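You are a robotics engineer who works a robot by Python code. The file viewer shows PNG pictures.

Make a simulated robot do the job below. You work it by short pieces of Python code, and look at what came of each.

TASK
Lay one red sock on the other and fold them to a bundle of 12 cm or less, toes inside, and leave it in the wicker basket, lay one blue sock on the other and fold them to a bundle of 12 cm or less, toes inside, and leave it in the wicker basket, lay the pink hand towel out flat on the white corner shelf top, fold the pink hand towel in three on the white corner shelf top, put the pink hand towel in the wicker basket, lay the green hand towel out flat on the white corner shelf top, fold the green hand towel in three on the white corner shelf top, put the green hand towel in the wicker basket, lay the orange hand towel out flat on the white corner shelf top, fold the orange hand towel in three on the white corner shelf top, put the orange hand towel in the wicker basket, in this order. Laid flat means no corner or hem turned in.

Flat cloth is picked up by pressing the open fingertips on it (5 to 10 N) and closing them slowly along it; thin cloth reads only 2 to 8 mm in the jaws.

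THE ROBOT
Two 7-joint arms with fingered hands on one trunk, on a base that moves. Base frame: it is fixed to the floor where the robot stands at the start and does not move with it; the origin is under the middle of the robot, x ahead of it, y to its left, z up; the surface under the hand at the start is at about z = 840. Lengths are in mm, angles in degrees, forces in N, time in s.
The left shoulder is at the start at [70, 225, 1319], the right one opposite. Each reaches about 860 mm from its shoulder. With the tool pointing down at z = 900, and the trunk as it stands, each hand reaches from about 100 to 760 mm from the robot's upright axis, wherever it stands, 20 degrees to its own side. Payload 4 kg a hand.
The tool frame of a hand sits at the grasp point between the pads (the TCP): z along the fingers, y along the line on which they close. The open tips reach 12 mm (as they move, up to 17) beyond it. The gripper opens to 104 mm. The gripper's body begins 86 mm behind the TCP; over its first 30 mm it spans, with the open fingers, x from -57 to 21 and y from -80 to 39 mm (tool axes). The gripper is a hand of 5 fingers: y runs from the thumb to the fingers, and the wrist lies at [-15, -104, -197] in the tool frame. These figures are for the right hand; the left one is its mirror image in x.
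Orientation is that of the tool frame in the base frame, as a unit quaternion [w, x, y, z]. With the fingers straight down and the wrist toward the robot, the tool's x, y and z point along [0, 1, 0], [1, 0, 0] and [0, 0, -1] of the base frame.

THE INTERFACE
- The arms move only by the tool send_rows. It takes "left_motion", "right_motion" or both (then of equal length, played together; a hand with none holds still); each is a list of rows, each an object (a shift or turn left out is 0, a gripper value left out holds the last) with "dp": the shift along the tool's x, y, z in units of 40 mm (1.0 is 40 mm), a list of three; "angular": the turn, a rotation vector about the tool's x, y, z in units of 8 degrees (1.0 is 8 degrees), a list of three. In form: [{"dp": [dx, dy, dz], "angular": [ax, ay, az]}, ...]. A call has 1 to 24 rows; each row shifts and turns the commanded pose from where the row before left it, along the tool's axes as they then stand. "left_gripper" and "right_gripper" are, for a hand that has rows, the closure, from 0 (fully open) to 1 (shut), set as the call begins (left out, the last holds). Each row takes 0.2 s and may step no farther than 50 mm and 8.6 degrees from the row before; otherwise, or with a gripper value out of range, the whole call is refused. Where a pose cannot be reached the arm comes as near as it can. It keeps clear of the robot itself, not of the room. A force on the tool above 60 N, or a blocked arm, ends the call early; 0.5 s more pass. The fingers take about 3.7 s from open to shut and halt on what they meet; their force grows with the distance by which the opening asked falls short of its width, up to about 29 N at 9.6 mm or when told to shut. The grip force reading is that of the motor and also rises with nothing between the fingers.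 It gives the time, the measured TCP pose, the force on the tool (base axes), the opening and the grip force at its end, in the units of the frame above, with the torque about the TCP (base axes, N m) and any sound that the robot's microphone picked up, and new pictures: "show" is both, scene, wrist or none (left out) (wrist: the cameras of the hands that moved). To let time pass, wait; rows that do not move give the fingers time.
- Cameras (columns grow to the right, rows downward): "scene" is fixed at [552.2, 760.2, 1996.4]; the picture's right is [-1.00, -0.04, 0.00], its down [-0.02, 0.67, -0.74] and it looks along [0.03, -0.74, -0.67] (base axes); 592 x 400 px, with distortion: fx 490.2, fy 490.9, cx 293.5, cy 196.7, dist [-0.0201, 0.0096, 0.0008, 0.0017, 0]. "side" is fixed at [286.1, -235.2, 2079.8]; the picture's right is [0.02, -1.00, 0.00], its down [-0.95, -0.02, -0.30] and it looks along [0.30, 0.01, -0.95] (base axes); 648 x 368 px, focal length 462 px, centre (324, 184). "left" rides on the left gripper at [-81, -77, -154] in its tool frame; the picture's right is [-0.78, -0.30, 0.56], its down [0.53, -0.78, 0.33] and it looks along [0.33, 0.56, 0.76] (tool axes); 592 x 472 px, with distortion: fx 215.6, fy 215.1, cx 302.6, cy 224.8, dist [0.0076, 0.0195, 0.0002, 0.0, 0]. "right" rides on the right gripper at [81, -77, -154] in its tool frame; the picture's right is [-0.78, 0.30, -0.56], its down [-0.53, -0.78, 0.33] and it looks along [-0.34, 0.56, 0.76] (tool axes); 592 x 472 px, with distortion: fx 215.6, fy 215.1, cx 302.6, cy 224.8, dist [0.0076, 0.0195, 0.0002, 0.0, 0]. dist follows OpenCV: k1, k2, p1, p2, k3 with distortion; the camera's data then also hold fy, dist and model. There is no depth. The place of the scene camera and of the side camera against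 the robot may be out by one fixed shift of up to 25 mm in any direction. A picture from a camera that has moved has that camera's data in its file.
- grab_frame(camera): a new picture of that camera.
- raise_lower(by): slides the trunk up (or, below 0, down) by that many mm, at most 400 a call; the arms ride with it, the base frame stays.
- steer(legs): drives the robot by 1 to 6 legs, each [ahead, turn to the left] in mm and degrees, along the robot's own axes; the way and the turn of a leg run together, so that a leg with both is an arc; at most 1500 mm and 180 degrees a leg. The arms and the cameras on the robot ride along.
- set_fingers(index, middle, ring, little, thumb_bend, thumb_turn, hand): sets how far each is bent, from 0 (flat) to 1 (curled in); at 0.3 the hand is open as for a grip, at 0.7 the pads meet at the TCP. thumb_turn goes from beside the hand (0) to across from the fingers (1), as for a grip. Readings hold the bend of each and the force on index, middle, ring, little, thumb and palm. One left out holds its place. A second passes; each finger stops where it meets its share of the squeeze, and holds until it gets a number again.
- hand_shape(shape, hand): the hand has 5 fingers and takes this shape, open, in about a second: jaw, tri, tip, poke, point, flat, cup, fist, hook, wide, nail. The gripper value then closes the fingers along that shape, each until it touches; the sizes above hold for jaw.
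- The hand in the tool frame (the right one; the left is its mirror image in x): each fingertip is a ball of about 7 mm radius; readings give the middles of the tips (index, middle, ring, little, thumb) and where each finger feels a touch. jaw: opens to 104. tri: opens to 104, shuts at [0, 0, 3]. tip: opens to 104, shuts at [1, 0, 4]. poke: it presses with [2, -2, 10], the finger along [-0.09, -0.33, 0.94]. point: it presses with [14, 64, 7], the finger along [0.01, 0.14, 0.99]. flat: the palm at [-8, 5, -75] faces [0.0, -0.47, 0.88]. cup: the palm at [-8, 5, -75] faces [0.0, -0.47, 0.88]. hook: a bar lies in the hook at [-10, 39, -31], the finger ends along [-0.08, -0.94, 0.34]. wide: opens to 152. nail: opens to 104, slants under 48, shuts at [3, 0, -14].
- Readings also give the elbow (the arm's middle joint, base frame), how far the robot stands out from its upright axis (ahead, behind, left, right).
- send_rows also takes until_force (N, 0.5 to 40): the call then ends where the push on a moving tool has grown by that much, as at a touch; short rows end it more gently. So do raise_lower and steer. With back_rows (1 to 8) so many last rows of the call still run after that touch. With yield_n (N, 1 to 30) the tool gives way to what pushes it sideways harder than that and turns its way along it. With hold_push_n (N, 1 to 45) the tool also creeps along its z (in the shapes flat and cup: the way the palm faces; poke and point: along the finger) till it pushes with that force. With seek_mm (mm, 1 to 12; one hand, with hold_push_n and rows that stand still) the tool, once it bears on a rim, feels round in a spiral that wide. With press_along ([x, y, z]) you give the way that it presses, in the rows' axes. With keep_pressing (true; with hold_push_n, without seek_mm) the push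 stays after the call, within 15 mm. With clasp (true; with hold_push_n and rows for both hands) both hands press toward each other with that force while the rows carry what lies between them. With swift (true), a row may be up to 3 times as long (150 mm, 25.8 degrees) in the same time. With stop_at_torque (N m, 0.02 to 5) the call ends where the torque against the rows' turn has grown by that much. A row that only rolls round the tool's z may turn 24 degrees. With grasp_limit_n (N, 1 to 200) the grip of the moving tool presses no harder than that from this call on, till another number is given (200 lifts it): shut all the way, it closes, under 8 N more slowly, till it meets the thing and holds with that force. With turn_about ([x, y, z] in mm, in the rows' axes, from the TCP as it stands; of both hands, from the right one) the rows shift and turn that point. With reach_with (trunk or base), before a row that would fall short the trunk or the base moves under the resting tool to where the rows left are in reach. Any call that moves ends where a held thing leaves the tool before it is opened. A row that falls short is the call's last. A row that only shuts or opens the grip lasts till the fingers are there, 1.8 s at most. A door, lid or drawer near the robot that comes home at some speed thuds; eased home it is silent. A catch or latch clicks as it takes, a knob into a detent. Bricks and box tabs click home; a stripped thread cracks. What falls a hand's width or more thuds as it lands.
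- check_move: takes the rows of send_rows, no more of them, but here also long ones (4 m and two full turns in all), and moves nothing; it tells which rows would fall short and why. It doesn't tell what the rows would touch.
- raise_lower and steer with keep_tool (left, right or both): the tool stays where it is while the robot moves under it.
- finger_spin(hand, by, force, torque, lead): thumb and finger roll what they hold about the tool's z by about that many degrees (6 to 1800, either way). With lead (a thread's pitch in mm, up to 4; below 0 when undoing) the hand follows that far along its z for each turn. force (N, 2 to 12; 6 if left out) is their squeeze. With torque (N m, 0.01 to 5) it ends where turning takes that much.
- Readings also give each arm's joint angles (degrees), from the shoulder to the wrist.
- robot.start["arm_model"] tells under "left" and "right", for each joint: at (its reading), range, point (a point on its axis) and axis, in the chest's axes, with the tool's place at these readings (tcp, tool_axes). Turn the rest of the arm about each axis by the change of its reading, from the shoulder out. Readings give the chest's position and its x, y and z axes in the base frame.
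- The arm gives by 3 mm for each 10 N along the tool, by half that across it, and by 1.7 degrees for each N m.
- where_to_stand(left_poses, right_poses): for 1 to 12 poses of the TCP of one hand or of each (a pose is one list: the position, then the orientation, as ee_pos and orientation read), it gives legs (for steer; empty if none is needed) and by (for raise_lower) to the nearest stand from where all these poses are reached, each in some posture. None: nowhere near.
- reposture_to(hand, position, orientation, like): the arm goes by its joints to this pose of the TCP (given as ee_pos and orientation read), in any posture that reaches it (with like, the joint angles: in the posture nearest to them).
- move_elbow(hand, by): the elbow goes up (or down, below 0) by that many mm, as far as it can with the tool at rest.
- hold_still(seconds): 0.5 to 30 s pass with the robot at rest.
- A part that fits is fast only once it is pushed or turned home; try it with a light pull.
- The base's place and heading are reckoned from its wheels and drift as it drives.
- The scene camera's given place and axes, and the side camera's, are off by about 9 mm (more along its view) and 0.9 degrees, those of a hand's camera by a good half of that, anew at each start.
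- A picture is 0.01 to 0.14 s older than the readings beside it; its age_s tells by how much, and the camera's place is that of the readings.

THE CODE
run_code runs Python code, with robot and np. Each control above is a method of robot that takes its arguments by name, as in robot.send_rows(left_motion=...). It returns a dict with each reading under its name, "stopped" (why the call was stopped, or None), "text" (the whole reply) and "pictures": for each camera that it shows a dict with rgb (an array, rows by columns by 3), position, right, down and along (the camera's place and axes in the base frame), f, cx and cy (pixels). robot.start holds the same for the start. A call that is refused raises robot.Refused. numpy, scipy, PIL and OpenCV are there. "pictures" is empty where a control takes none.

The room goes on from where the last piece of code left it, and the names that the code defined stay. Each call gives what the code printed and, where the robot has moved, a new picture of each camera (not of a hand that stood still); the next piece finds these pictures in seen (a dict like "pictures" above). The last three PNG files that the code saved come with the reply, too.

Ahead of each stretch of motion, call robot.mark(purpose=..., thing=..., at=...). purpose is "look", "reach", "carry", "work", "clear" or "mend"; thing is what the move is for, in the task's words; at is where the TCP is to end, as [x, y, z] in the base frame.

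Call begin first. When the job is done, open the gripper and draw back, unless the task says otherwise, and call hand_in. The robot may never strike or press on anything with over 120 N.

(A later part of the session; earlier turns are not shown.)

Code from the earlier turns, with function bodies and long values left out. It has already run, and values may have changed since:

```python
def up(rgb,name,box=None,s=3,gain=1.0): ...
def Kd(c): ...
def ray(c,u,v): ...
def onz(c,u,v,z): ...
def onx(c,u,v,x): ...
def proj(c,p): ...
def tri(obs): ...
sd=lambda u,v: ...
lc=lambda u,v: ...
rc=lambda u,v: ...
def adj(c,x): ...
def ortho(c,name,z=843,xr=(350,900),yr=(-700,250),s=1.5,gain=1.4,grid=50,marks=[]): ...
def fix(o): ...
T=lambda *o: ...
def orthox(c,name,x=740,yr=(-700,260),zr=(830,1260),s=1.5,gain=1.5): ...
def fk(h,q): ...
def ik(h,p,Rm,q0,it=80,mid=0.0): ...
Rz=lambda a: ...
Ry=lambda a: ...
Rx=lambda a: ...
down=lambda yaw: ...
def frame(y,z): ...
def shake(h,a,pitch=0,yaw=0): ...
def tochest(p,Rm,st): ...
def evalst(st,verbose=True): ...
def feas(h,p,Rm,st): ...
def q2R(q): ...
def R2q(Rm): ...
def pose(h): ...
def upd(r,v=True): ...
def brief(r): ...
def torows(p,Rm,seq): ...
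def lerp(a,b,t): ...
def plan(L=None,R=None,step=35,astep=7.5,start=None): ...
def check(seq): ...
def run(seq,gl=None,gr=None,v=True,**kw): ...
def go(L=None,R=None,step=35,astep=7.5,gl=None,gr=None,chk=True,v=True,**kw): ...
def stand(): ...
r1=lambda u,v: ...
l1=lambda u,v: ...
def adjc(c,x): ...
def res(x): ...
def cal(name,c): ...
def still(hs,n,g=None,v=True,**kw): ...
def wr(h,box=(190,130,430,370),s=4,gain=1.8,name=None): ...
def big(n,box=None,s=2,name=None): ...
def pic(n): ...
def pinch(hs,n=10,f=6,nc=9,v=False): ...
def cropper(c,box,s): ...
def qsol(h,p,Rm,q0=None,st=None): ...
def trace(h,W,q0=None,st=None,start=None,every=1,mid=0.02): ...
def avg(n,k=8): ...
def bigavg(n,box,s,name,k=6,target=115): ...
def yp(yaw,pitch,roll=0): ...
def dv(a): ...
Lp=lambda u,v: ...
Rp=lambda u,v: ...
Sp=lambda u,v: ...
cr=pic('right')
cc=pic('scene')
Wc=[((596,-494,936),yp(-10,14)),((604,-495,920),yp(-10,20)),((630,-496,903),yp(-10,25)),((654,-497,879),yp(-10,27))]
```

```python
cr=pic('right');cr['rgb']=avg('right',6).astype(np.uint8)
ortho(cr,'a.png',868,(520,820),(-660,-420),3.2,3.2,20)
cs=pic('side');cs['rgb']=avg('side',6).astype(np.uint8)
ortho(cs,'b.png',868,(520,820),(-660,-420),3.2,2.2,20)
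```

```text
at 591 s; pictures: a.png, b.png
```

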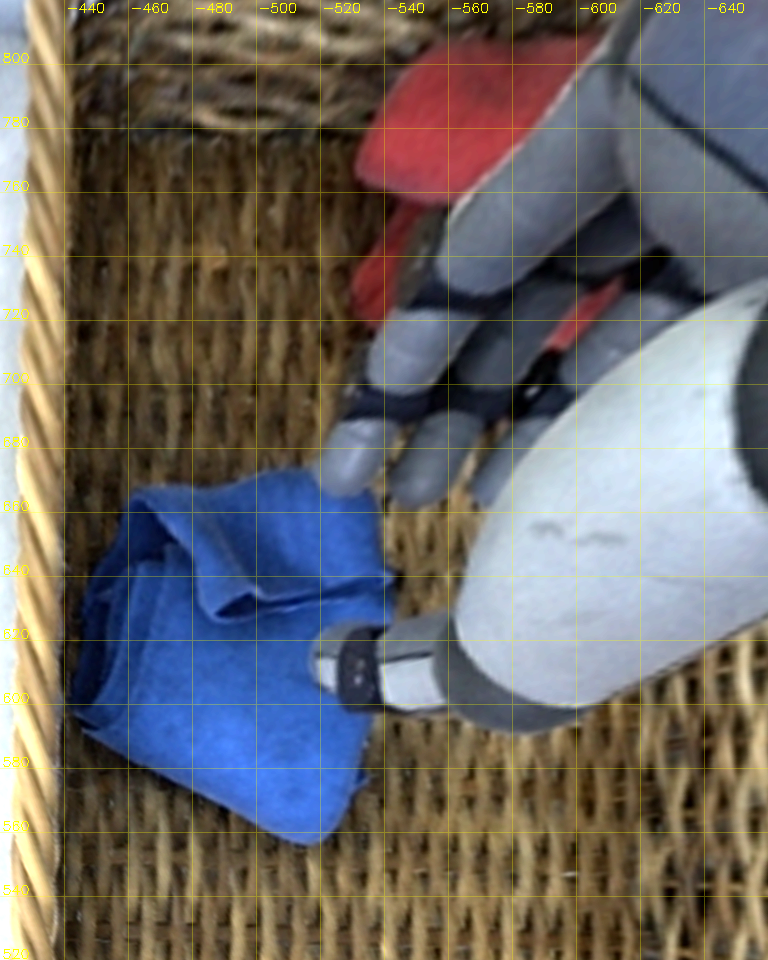

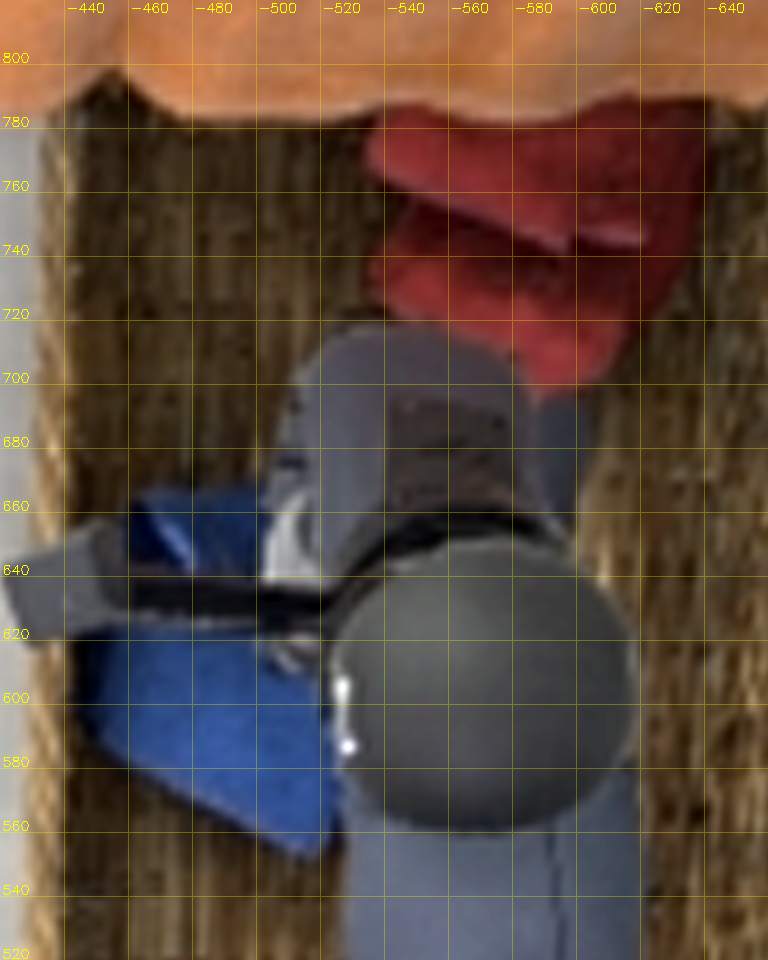

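```python
robot.mark(purpose='carry',thing='blue sock bundle',at=[672,-496,866])
go(R=[((560,-492,935),yp(-10,-10)),((528,-492,905),yp(-10,-18)),((526,-492,868),yp(-10,-20))],step=[22,18,14],gr=0.88)
go(R=[((600,-493,866),yp(-10,-24)),((672,-494,866),yp(-10,-27))],step=10,gr=0.88)
bigavg('right',(150,130,450,430),3,'a.png',3)
bigavg('side',(390,120,500,220),9,'b.png',6)
```

```text
check: every row is in reach
t 593.4 stopped: None | base [90.2, -46.1, -19.6] chest z 1230.4
  left [ 599.7  110.6 1000.4] z [-0.0, -0.0, -1.0] y [0.57, -0.82, -0.0] F [2.4, 1.0, 1.0] gap 47.4 gF 0.1 ff [0.0, 0.0, 0.0, 0.1, 0.0, 0.1]
     q [39.5, 89.8, -46.1, 126.1, 85.5, -47.7, 1.0] elb [363.0, 450.0, 1227.0]
  right [ 525.8 -491.7  867.8] z [0.34, -0.06, -0.94] y [0.93, -0.16, 0.34] F [-0.8, -1.3, 2.2] gap 13.4 gF 0.0 ff [0.0, 0.0, 0.0, 0.0, 0.0, 0.0]
     q [11.4, 51.3, -28.9, 109.5, 19.1, -40.8, 37.7] elb [55.0, -535.0, 1024.0]
   ["right joints allow a turn about the tool's z of: [140.0, -30.0]"]
check: every row is in reach
t 597.2 stopped: None | base [90.2, -46.1, -19.6] chest z 1231.0
  left [ 599.8  110.7 1000.3] z [-0.0, -0.0, -1.0] y [0.57, -0.82, 0.0] F [2.4, 1.1, 0.5] gap 47.4 gF 0.0 ff [0.0, 0.0, 0.0, 0.1, 0.1, 0.0]
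     q [39.4, 89.8, -46.1, 126.1, 85.4, -47.6, 1.0] elb [363.0, 450.0, 1228.0]
  right [ 672.  -495.3  866.2] z [0.44, -0.08, -0.89] y [0.88, -0.15, 0.45] F [-2.6, -1.7, -0.1] gap 12.9 gF 0.1 ff [0.0, 0.0, 0.0, 0.0, 1.2, 0.0]
     q [31.8, 32.9, -36.9, 81.5, 17.2, -32.0, 29.3] elb [180.0, -493.0, 999.0]
   ["right joints allow a turn about the tool's z of: [170.0, -20.0]"]
at 597 s; pictures: scene, right, side, a.png, b.png
```

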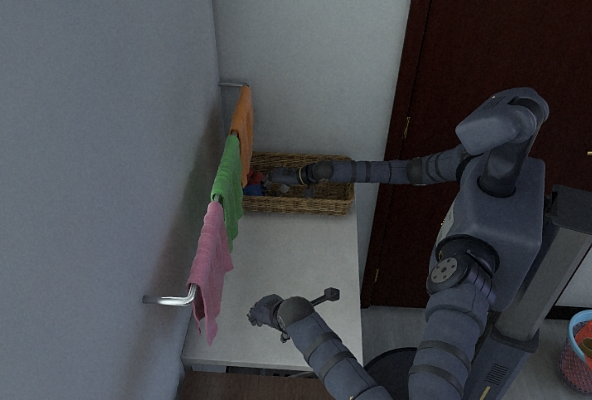

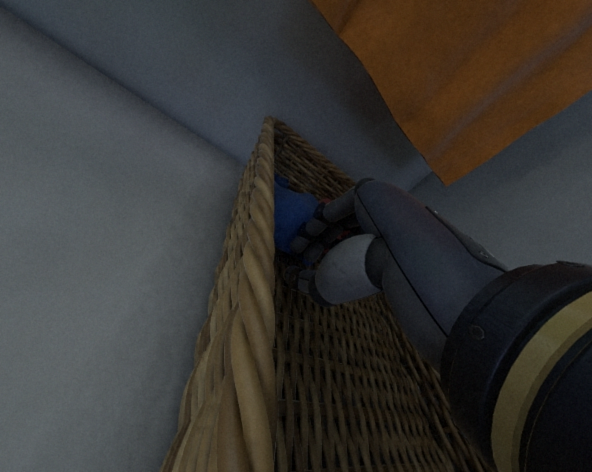

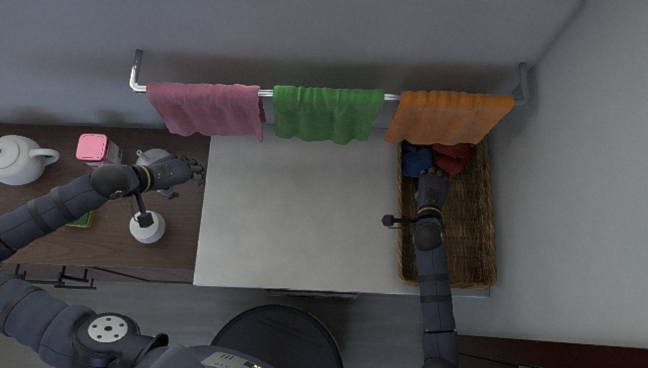

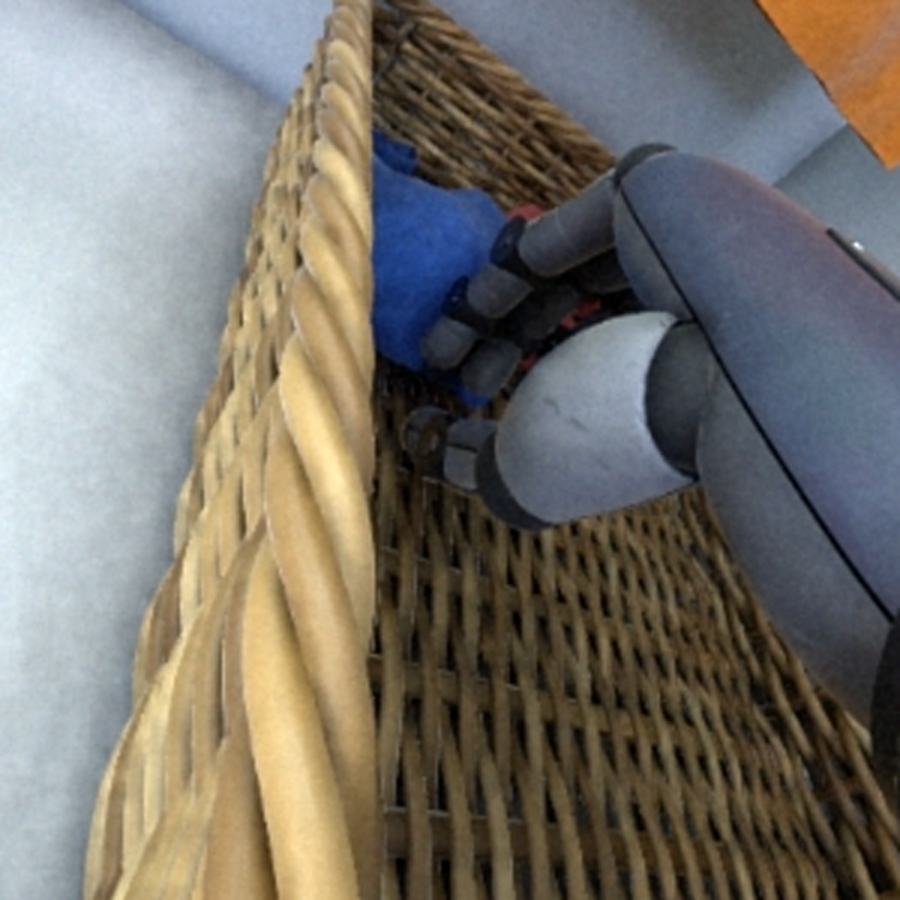

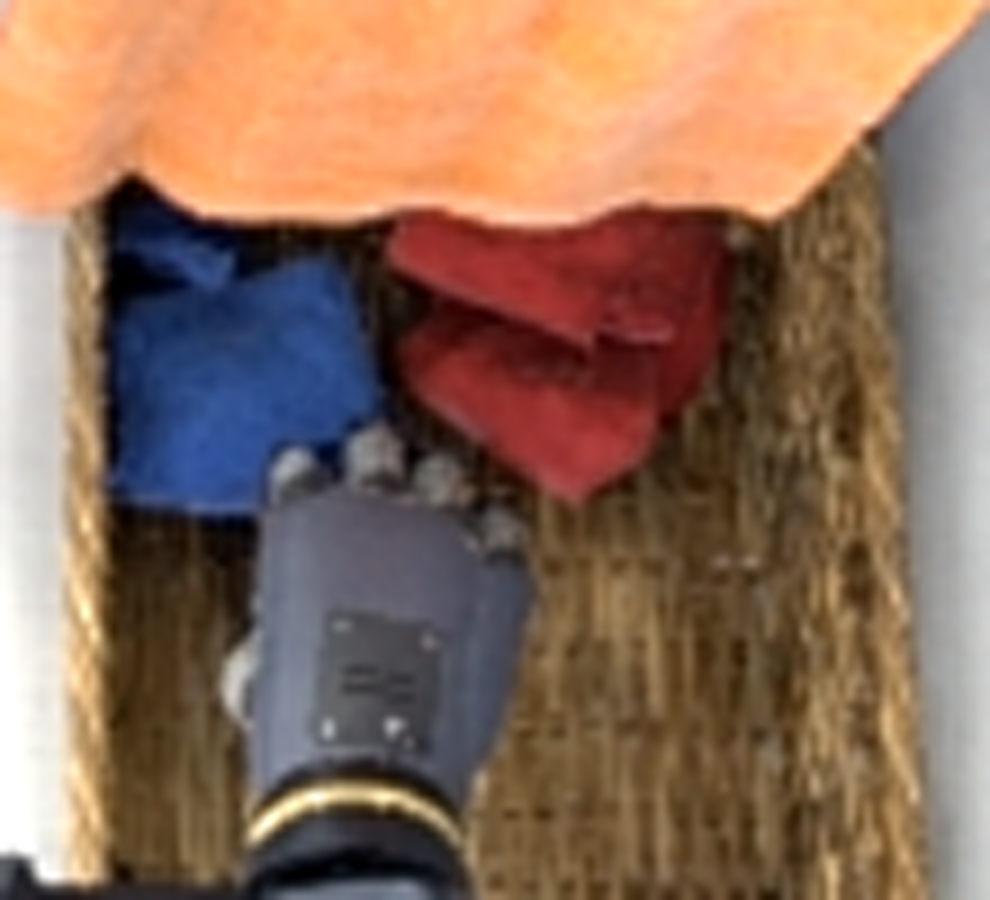

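```python
robot.mark(purpose='clear',thing='blue sock bundle',at=[620,-545,975])
go(R=[((652,-494,874),yp(-10,-26)),((628,-515,925),yp(-10,-15)),((620,-548,975),yp(-10,-4))],step=[10,20,22],gr=0.6)
cr=pic('right');cr['rgb']=avg('right',8).astype(np.uint8)
ortho(cr,'a.png',872,(640,840),(-660,-420),4,3.2,20)
cs=pic('side');cs['rgb']=avg('side',6).astype(np.uint8)
ortho(cs,'b.png',872,(640,840),(-660,-420),4,2.2,20)
bigavg('right',(190,110,370,290),5,'c.png',6,80)
```

```text
check: every row is in reach
t 599.9 stopped: None | base [90.2, -46.1, -19.6] chest z 1231.0
  left [ 600.1  110.8 1000.1] z [-0.0, -0.0, -1.0] y [0.57, -0.82, -0.0] F [2.2, 0.7, 0.2] gap 47.4 gF 0.0 ff [0.0, 0.0, 0.0, 0.0, 0.1, 0.1]
     q [39.4, 89.8, -46.1, 126.1, 85.4, -47.6, 1.0] elb [363.0, 450.0, 1228.0]
  right [ 619.4 -548.5  974.2] z [0.07, -0.01, -1.0] y [0.98, -0.17, 0.07] F [-1.4, -1.1, -1.9] gap 41.0 gF 0.1 ff [0.0, 0.0, 0.1, 0.0, 0.0, 0.0]
     q [50.2, 43.4, -38.6, 85.4, 48.5, -66.8, 15.7] elb [199.0, -551.0, 1084.0]
   ["right joints allow a turn about the tool's z of: [140.0, -80.0]"]
at 600 s; pictures: scene, right, side, a.png, b.png, c.png
```

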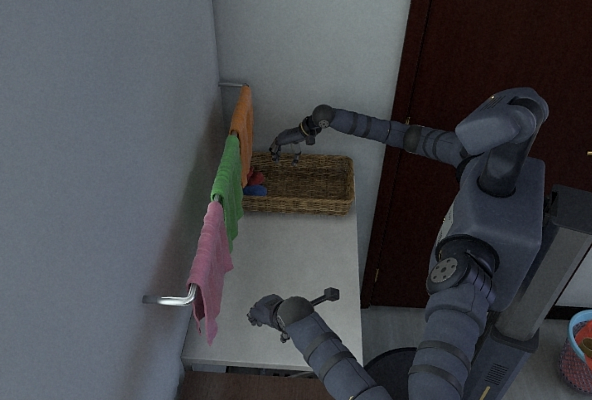

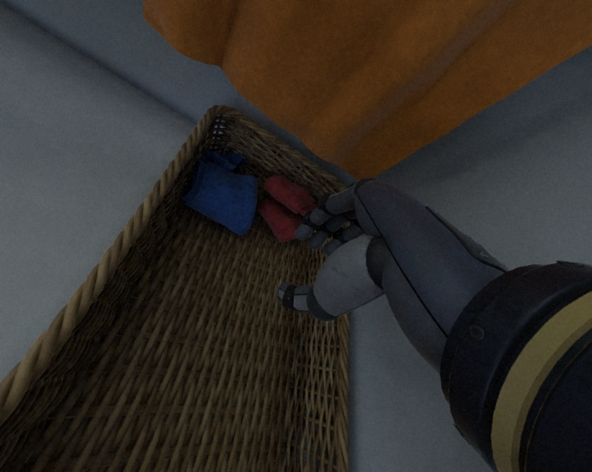

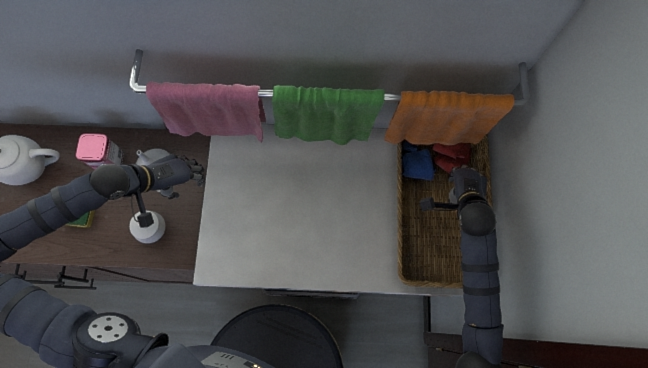

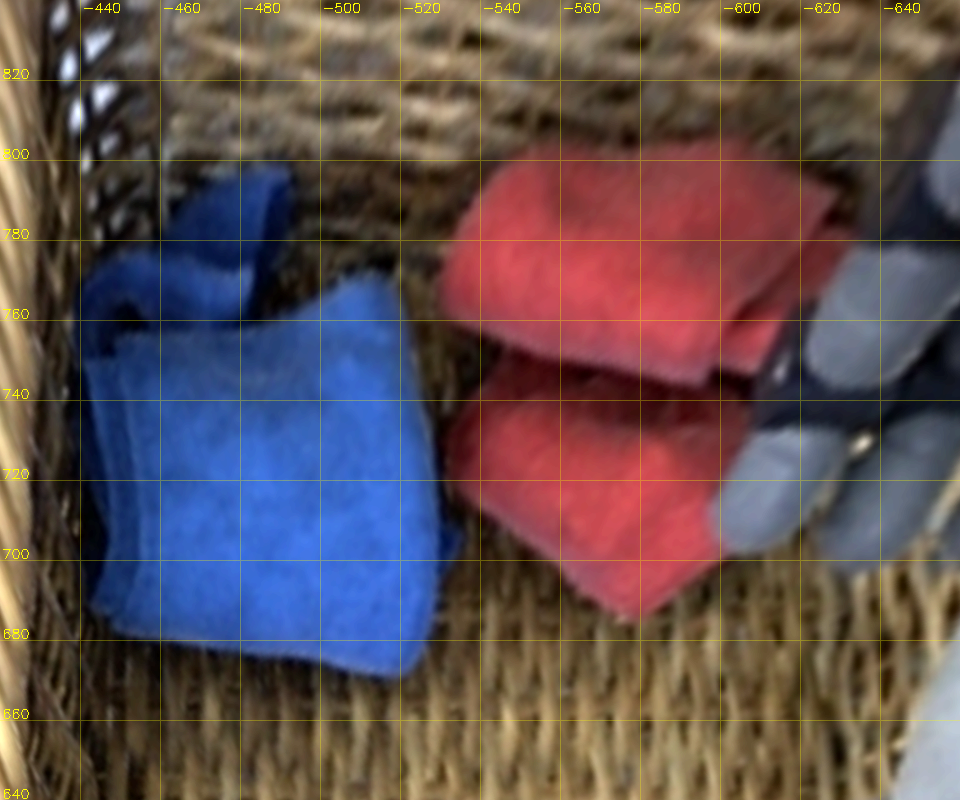

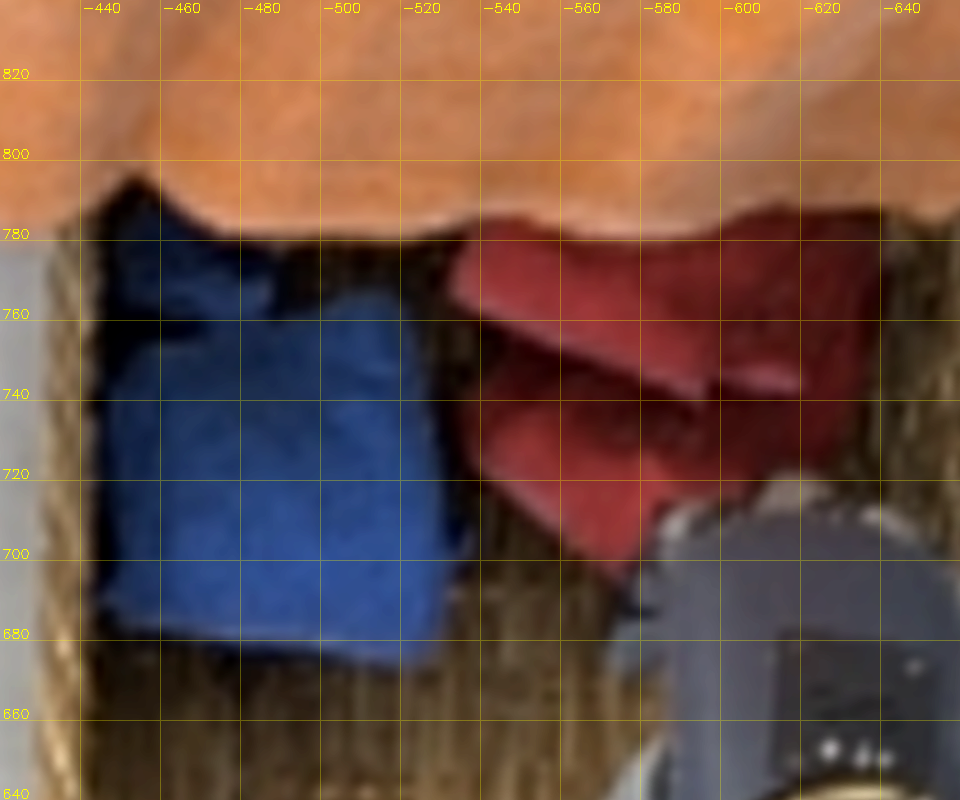

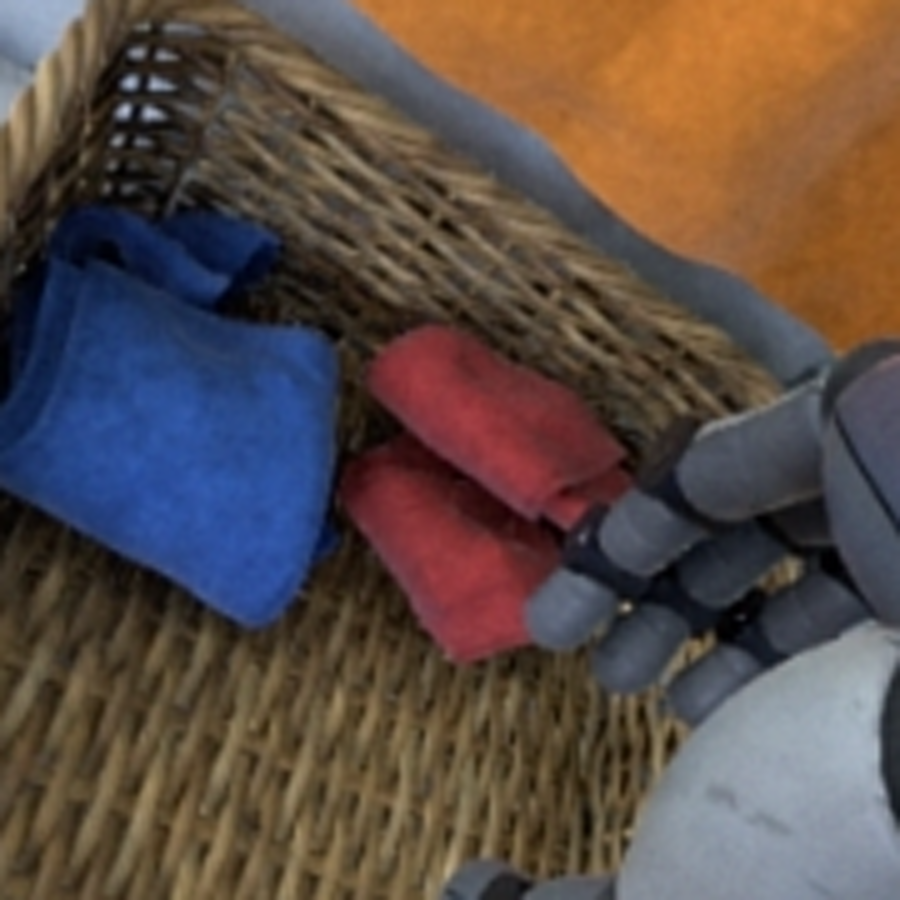

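```python
robot.mark(purpose='mend',thing='blue sock bundle',at=[716,-490,867])
go(R=[((628,-505,920),yp(-6,-18)),((648,-494,872),yp(-3,-25)),((665,-492,868),yp(-2,-26))],step=[24,18,10],gr=0.88,v=False)
go(R=[((716,-490,868),yp(-2,-27))],step=6,gr=0.88)
bigavg('side',(390,120,500,220),9,'b.png',6)
bigavg('right',(200,130,400,330),4.5,'a.png',4,70)
```

```text
check: every row is in reach
check: every row is in reach
t 604.2 stopped: None | base [90.2, -46.1, -19.6] chest z 1230.4
  left [ 600.1  110.8 1000.2] z [-0.0, -0.0, -1.0] y [0.57, -0.82, -0.0] F [2.9, 1.4, 0.3] gap 47.4 gF 0.1 ff [0.0, 0.0, 0.0, 0.0, 0.0, 0.1]
     q [39.4, 89.8, -46.1, 126.1, 85.5, -47.7, 1.0] elb [363.0, 450.0, 1227.0]
  right [ 715.9 -489.6  868.3] z [0.46, -0.02, -0.89] y [0.89, -0.03, 0.46] F [-2.7, -3.4, -1.5] gap 11.2 gF 0.1 ff [0.0, 0.0, 0.1, 0.0, 0.0, 0.0]
     q [42.1, 31.1, -45.2, 68.3, 38.3, -23.4, 11.2] elb [223.0, -496.0, 1025.0]
   ["right joints allow a turn about the tool's z of: [140.0, 0.0]"]
at 604 s; pictures: scene, right, side, b.png, a.png
```

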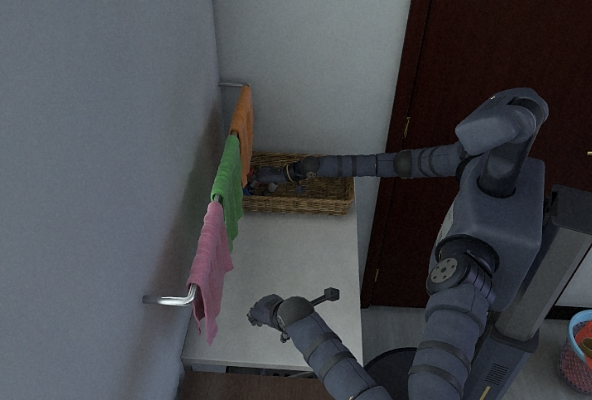

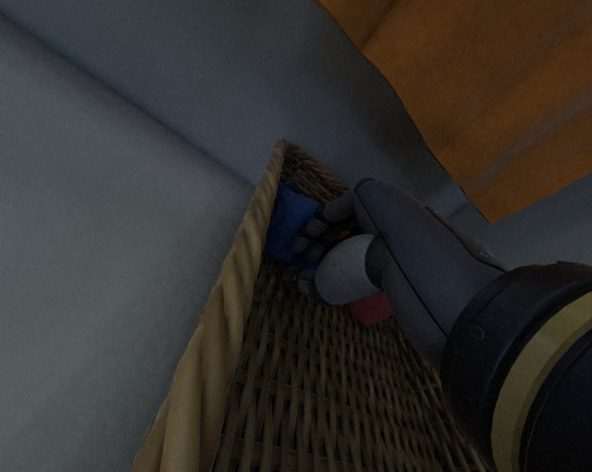

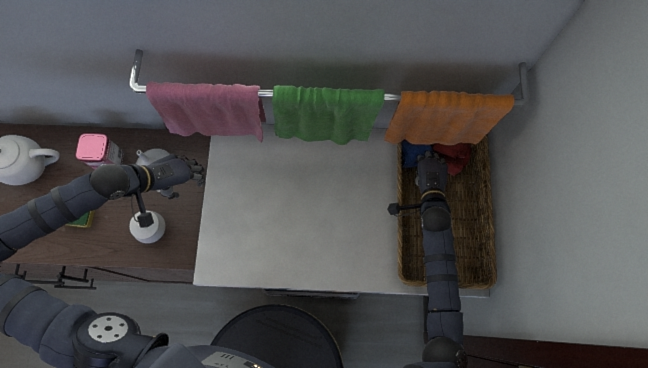

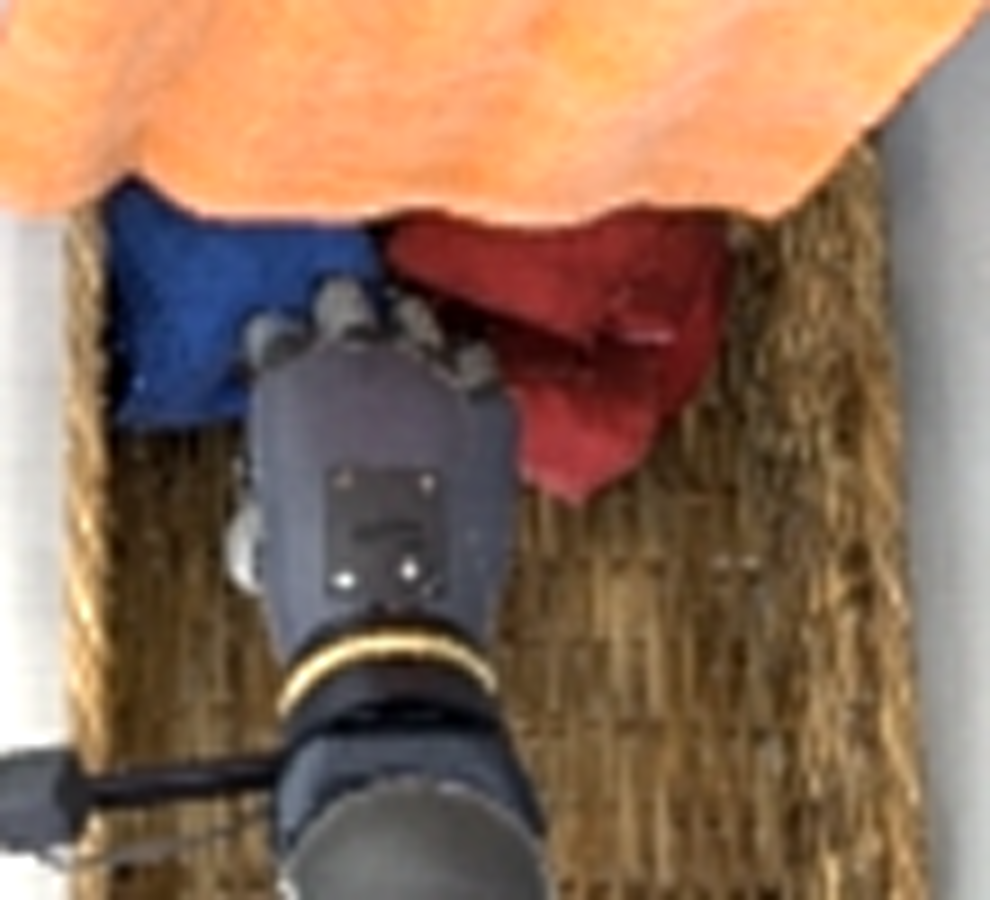

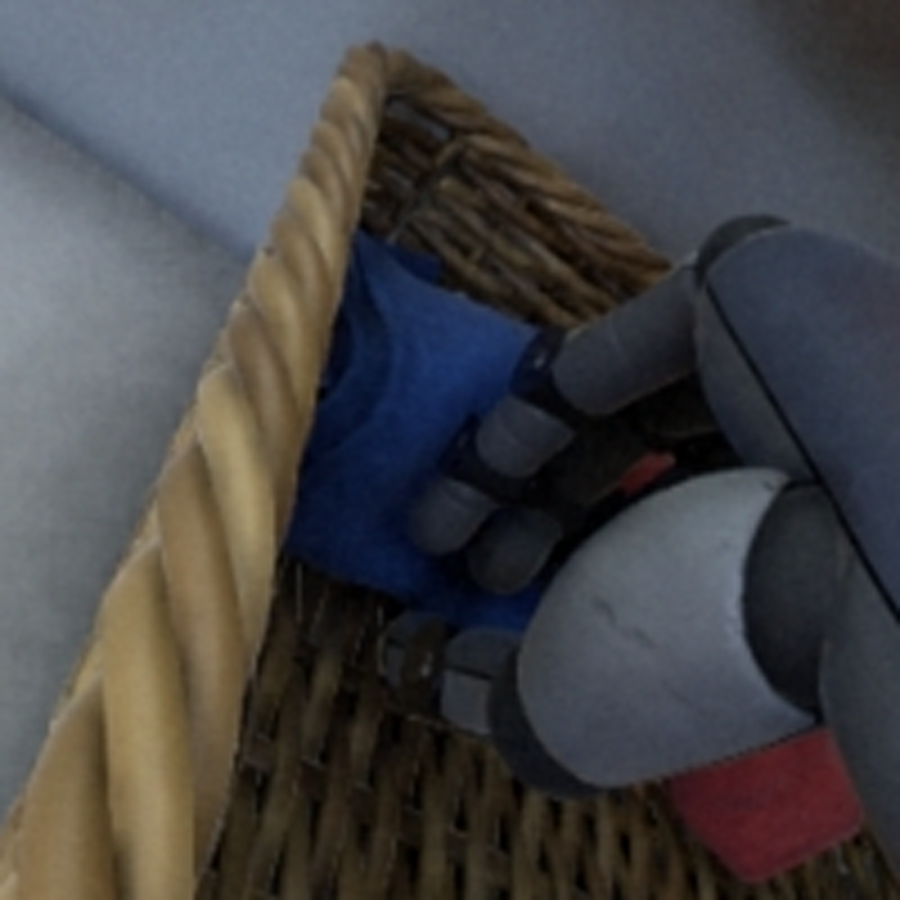

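```python
go(R=[((722,-490,868),yp(-2,-27))],step=6,gr=0.88,v=False)
robot.mark(purpose='clear',thing='blue sock bundle',at=[620,-545,975])
go(R=[((706,-490,876),yp(-2,-27)),((680,-495,900),yp(-3,-24)),((640,-520,945),yp(-8,-12)),((625,-545,975),yp(-10,-4))],step=[6,12,22,22],gr=0.8)
cr=pic('right');cr['rgb']=avg('right',8).astype(np.uint8)
ortho(cr,'a.png',872,(640,840),(-660,-420),4,3.2,20)
cs=pic('side');cs['rgb']=avg('side',6).astype(np.uint8)
ortho(cs,'b.png',872,(640,840),(-660,-420),4,2.2,20)
bigavg('right',(190,110,370,290),5,'c.png',6,80)
```

```text
check: every row is in reach
check: every row is in reach
t 608.1 stopped: None | base [90.2, -46.1, -19.6] chest z 1230.4
  left [ 599.9  110.7 1000.2] z [-0.0, -0.0, -1.0] y [0.57, -0.82, -0.0] F [2.9, 1.3, 0.3] gap 47.4 gF 0.0 ff [0.0, 0.0, 0.0, 0.0, 0.0, 0.1]
     q [39.4, 89.8, -46.1, 126.1, 85.5, -47.7, 1.0] elb [363.0, 450.0, 1227.0]
  right [ 625.1 -544.2  974.9] z [0.07, -0.01, -1.0] y [0.98, -0.17, 0.07] F [-2.4, -1.6, -0.3] gap 20.7 gF 0.0 ff [0.1, 0.1, 0.0, 0.0, 0.1, 0.0]
     q [52.2, 43.2, -41.2, 84.4, 49.2, -66.3, 16.6] elb [205.0, -551.0, 1089.0]
   ["right joints allow a turn about the tool's z of: [130.0, -80.0]"]
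at 608 s; pictures: scene, right, side, a.png, b.png, c.png
```

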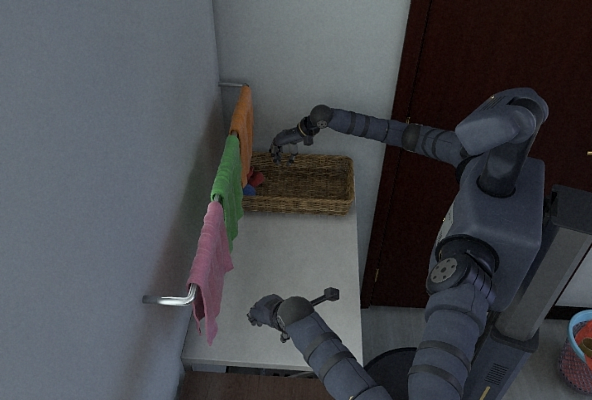

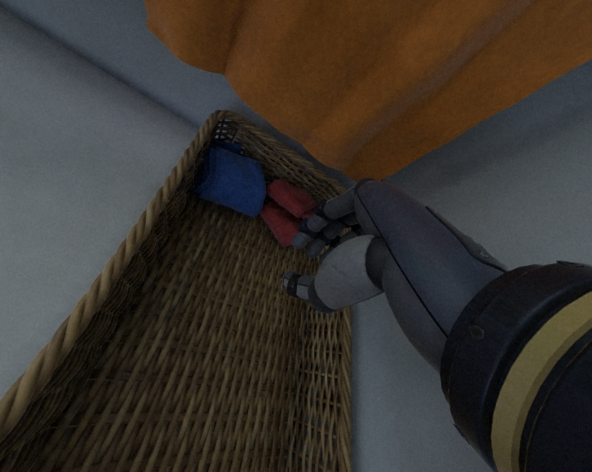

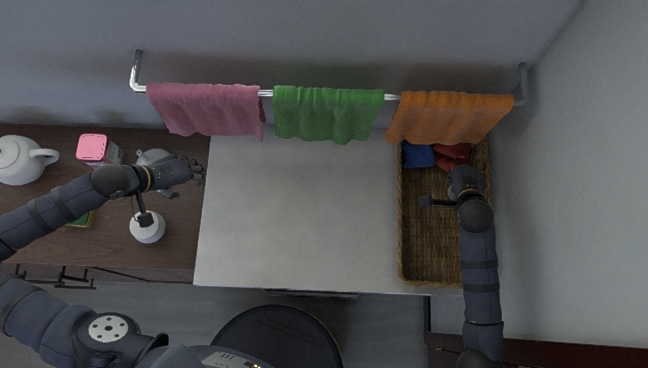

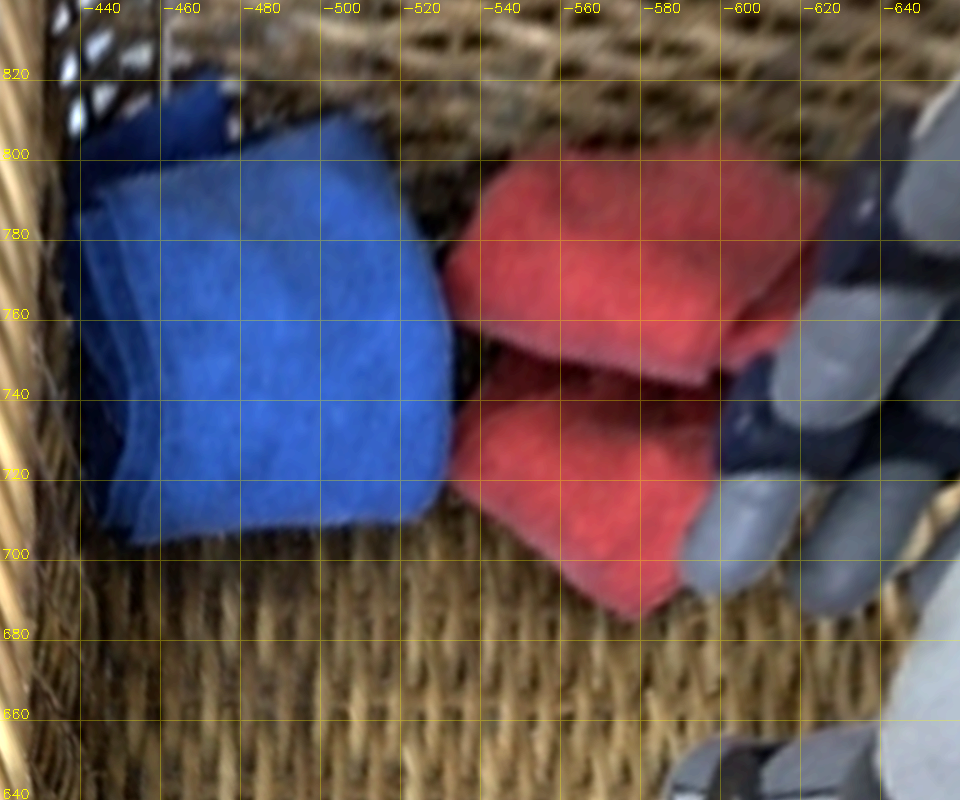

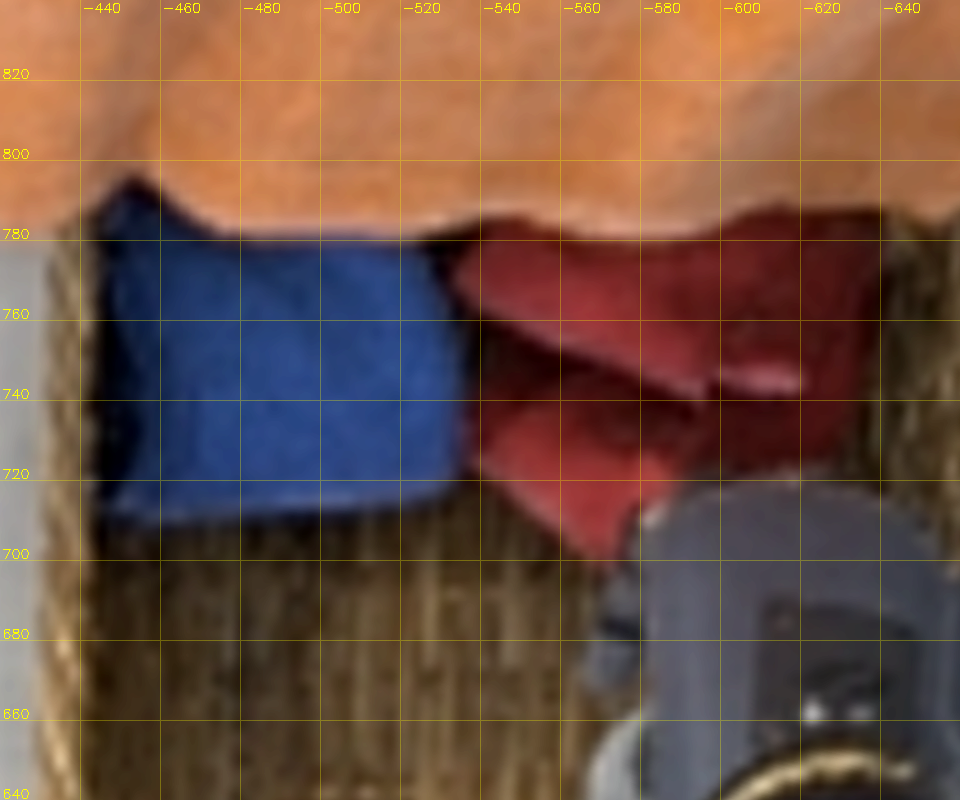

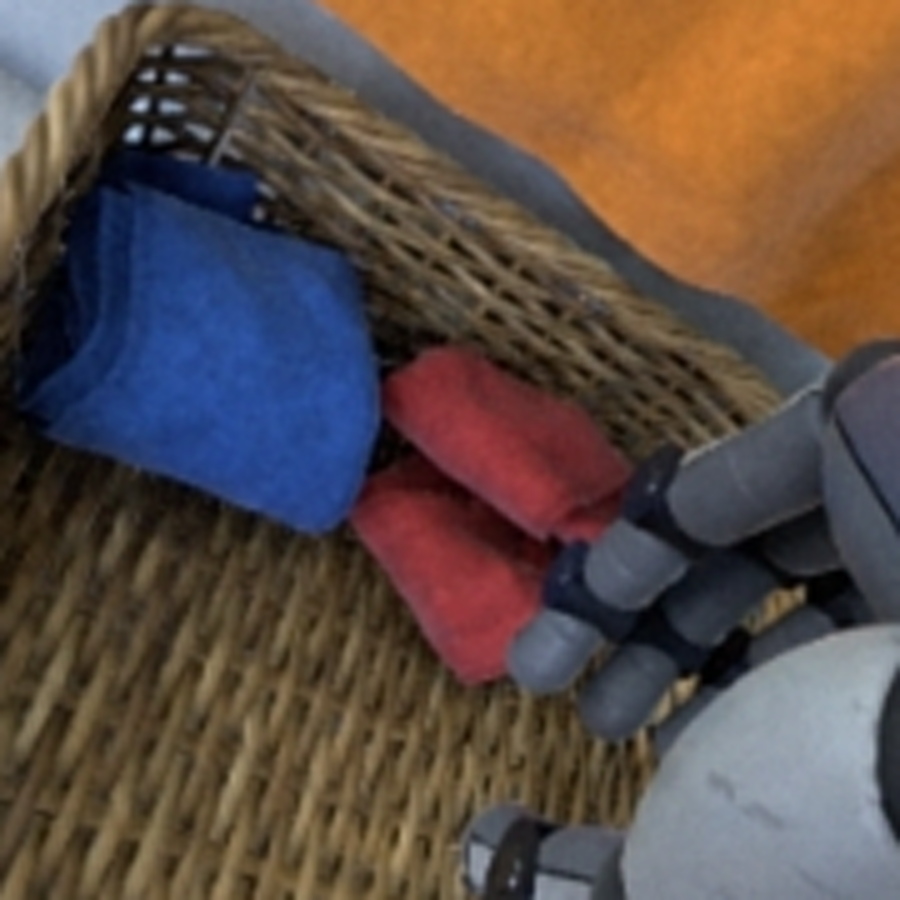

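```python
cr=pic('right');p,Rm=pose('right')
REL={'right':(Rm.T@(cr['position']-p),[Rm.T@cr[k] for k in('right','down','along')])}
cl=pic('left');p2,R2=pose('left')
REL['left']=(R2.T@(cl['position']-p2),[R2.T@cl[k] for k in('right','down','along')])
CAM0={'right':{k:v for k,v in cr.items() if k!='rgb'},'left':{k:v for k,v in cl.items() if k!='rgb'}}
def camat(h,p,Rm):
    c=dict(CAM0[h]);c['position']=np.array(p,float)+Rm@REL[h][0]
    for k,v in zip(('right','down','along'),REL[h][1]): c[k]=Rm@v
    return c
c1=camat('right',(653.8,-496.5,879.5),yp(-10,27))
for uv in [(872,175),(876,215),(835,115),(735,52),(652,100)]:
    print(uv,[onz(c1,150+uv[0]/3,130+uv[1]/3,z).round(0).tolist() for z in (855,872,890)])
cs=pic('side')
bigavg('side',(425,135,485,185),16,'a.png',16,75)
```

```text
(872, 175) [[799.0, -654.0, 855.0], [788.0, -634.0, 872.0], [776.0, -613.0, 890.0]]
(876, 215) [[785.0, -664.0, 855.0], [775.0, -644.0, 872.0], [764.0, -622.0, 890.0]]
(835, 115) [[812.0, -624.0, 855.0], [799.0, -606.0, 872.0], [786.0, -588.0, 890.0]]
(735, 52) [[809.0, -567.0, 855.0], [796.0, -554.0, 872.0], [783.0, -541.0, 890.0]]
(652, 100) [[774.0, -541.0, 855.0], [765.0, -531.0, 872.0], [755.0, -520.0, 890.0]]
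at 608 s; pictures: a.png
```

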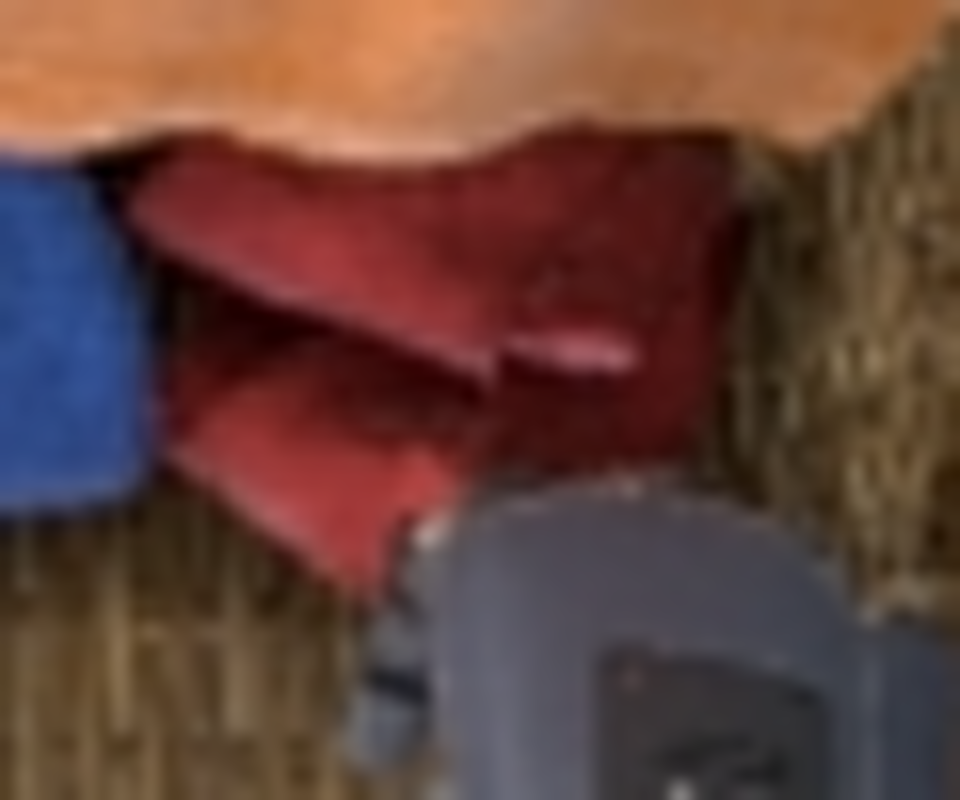

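```python
robot.mark(purpose='work',thing='red sock bundle',at=[716,-551,863])
go(R=[((650,-536,910),yp(-20,-14)),((672,-538,866),yp(-25,-18))],step=[24,16],gr=0.96,v=False)
go(R=[((685,-541,863),yp(-25,-18)),((718,-552,863),yp(-25,-18))],step=6,gr=0.96)
robot.mark(purpose='clear',thing='red sock bundle',at=[590,-480,1000])
go(R=[((698,-545,868),yp(-25,-18)),((660,-525,925),yp(-28,-10)),((615,-490,985),yp(-35,0))],step=[8,22,25],gr=0.7)
cr=pic('right');cr['rgb']=avg('right',8).astype(np.uint8)
ortho(cr,'a.png',872,(640,840),(-660,-420),4,3.2,20)
cs=pic('side');cs['rgb']=avg('side',8).astype(np.uint8)
ortho(cs,'b.png',872,(640,840),(-660,-420),4,2.2,20)
```

```text
check: every row is in reach
check: every row is in reach
t 612.1 stopped: None | base [90.2, -46.1, -19.6] chest z 1231.1
  left [ 600.1  110.8 1000.1] z [-0.0, -0.0, -1.0] y [0.57, -0.82, -0.0] F [3.0, 1.1, 0.2] gap 47.4 gF 0.1 ff [0.1, 0.0, 0.0, 0.0, 0.0, 0.1]
     q [39.4, 89.8, -46.1, 126.1, 85.3, -47.6, 1.0] elb [363.0, 450.0, 1228.0]
  right [ 718.4 -551.1  863.6] z [0.28, -0.13, -0.95] y [0.86, -0.4, 0.31] F [-2.1, -1.3, -0.7] gap 4.2 gF 0.1 ff [0.0, 0.0, 0.0, 0.1, 0.0, 0.0]
     q [46.7, 25.9, -42.7, 61.2, 14.8, -41.3, 38.6] elb [256.0, -480.0, 1034.0]
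   ["right joints allow a turn about the tool's z of: [80.0, -30.0]"]
check: every row is in reach
t 615.4 stopped: None | base [90.2, -46.1, -19.6] chest z 1231.6
  left [ 600.   110.5 1000.3] z [-0.0, -0.0, -1.0] y [0.57, -0.82, -0.0] F [2.1, 0.4, -0.2] gap 47.4 gF 0.1 ff [0.0, 0.1, 0.0, 0.1, 0.0, 0.0]
     q [39.3, 89.8, -46.2, 126.0, 85.3, -47.5, 1.0] elb [363.0, 450.0, 1228.0]
  right [ 614.5 -491.4  985.7] z [-0.0, 0.0, -1.0] y [0.82, -0.57, -0.0] F [-2.9, -2.0, -1.1] gap 33.2 gF 0.0 ff [0.0, 0.0, 0.0, 0.1, 0.0, 0.0]
     q [50.7, 33.2, -38.6, 92.9, 27.6, -89.9, 46.2] elb [242.0, -516.0, 1065.0]
   ["right joints allow a turn about the tool's z of: [50.0, -130.0]"]
at 615 s; pictures: scene, right, side, a.png, b.png
```

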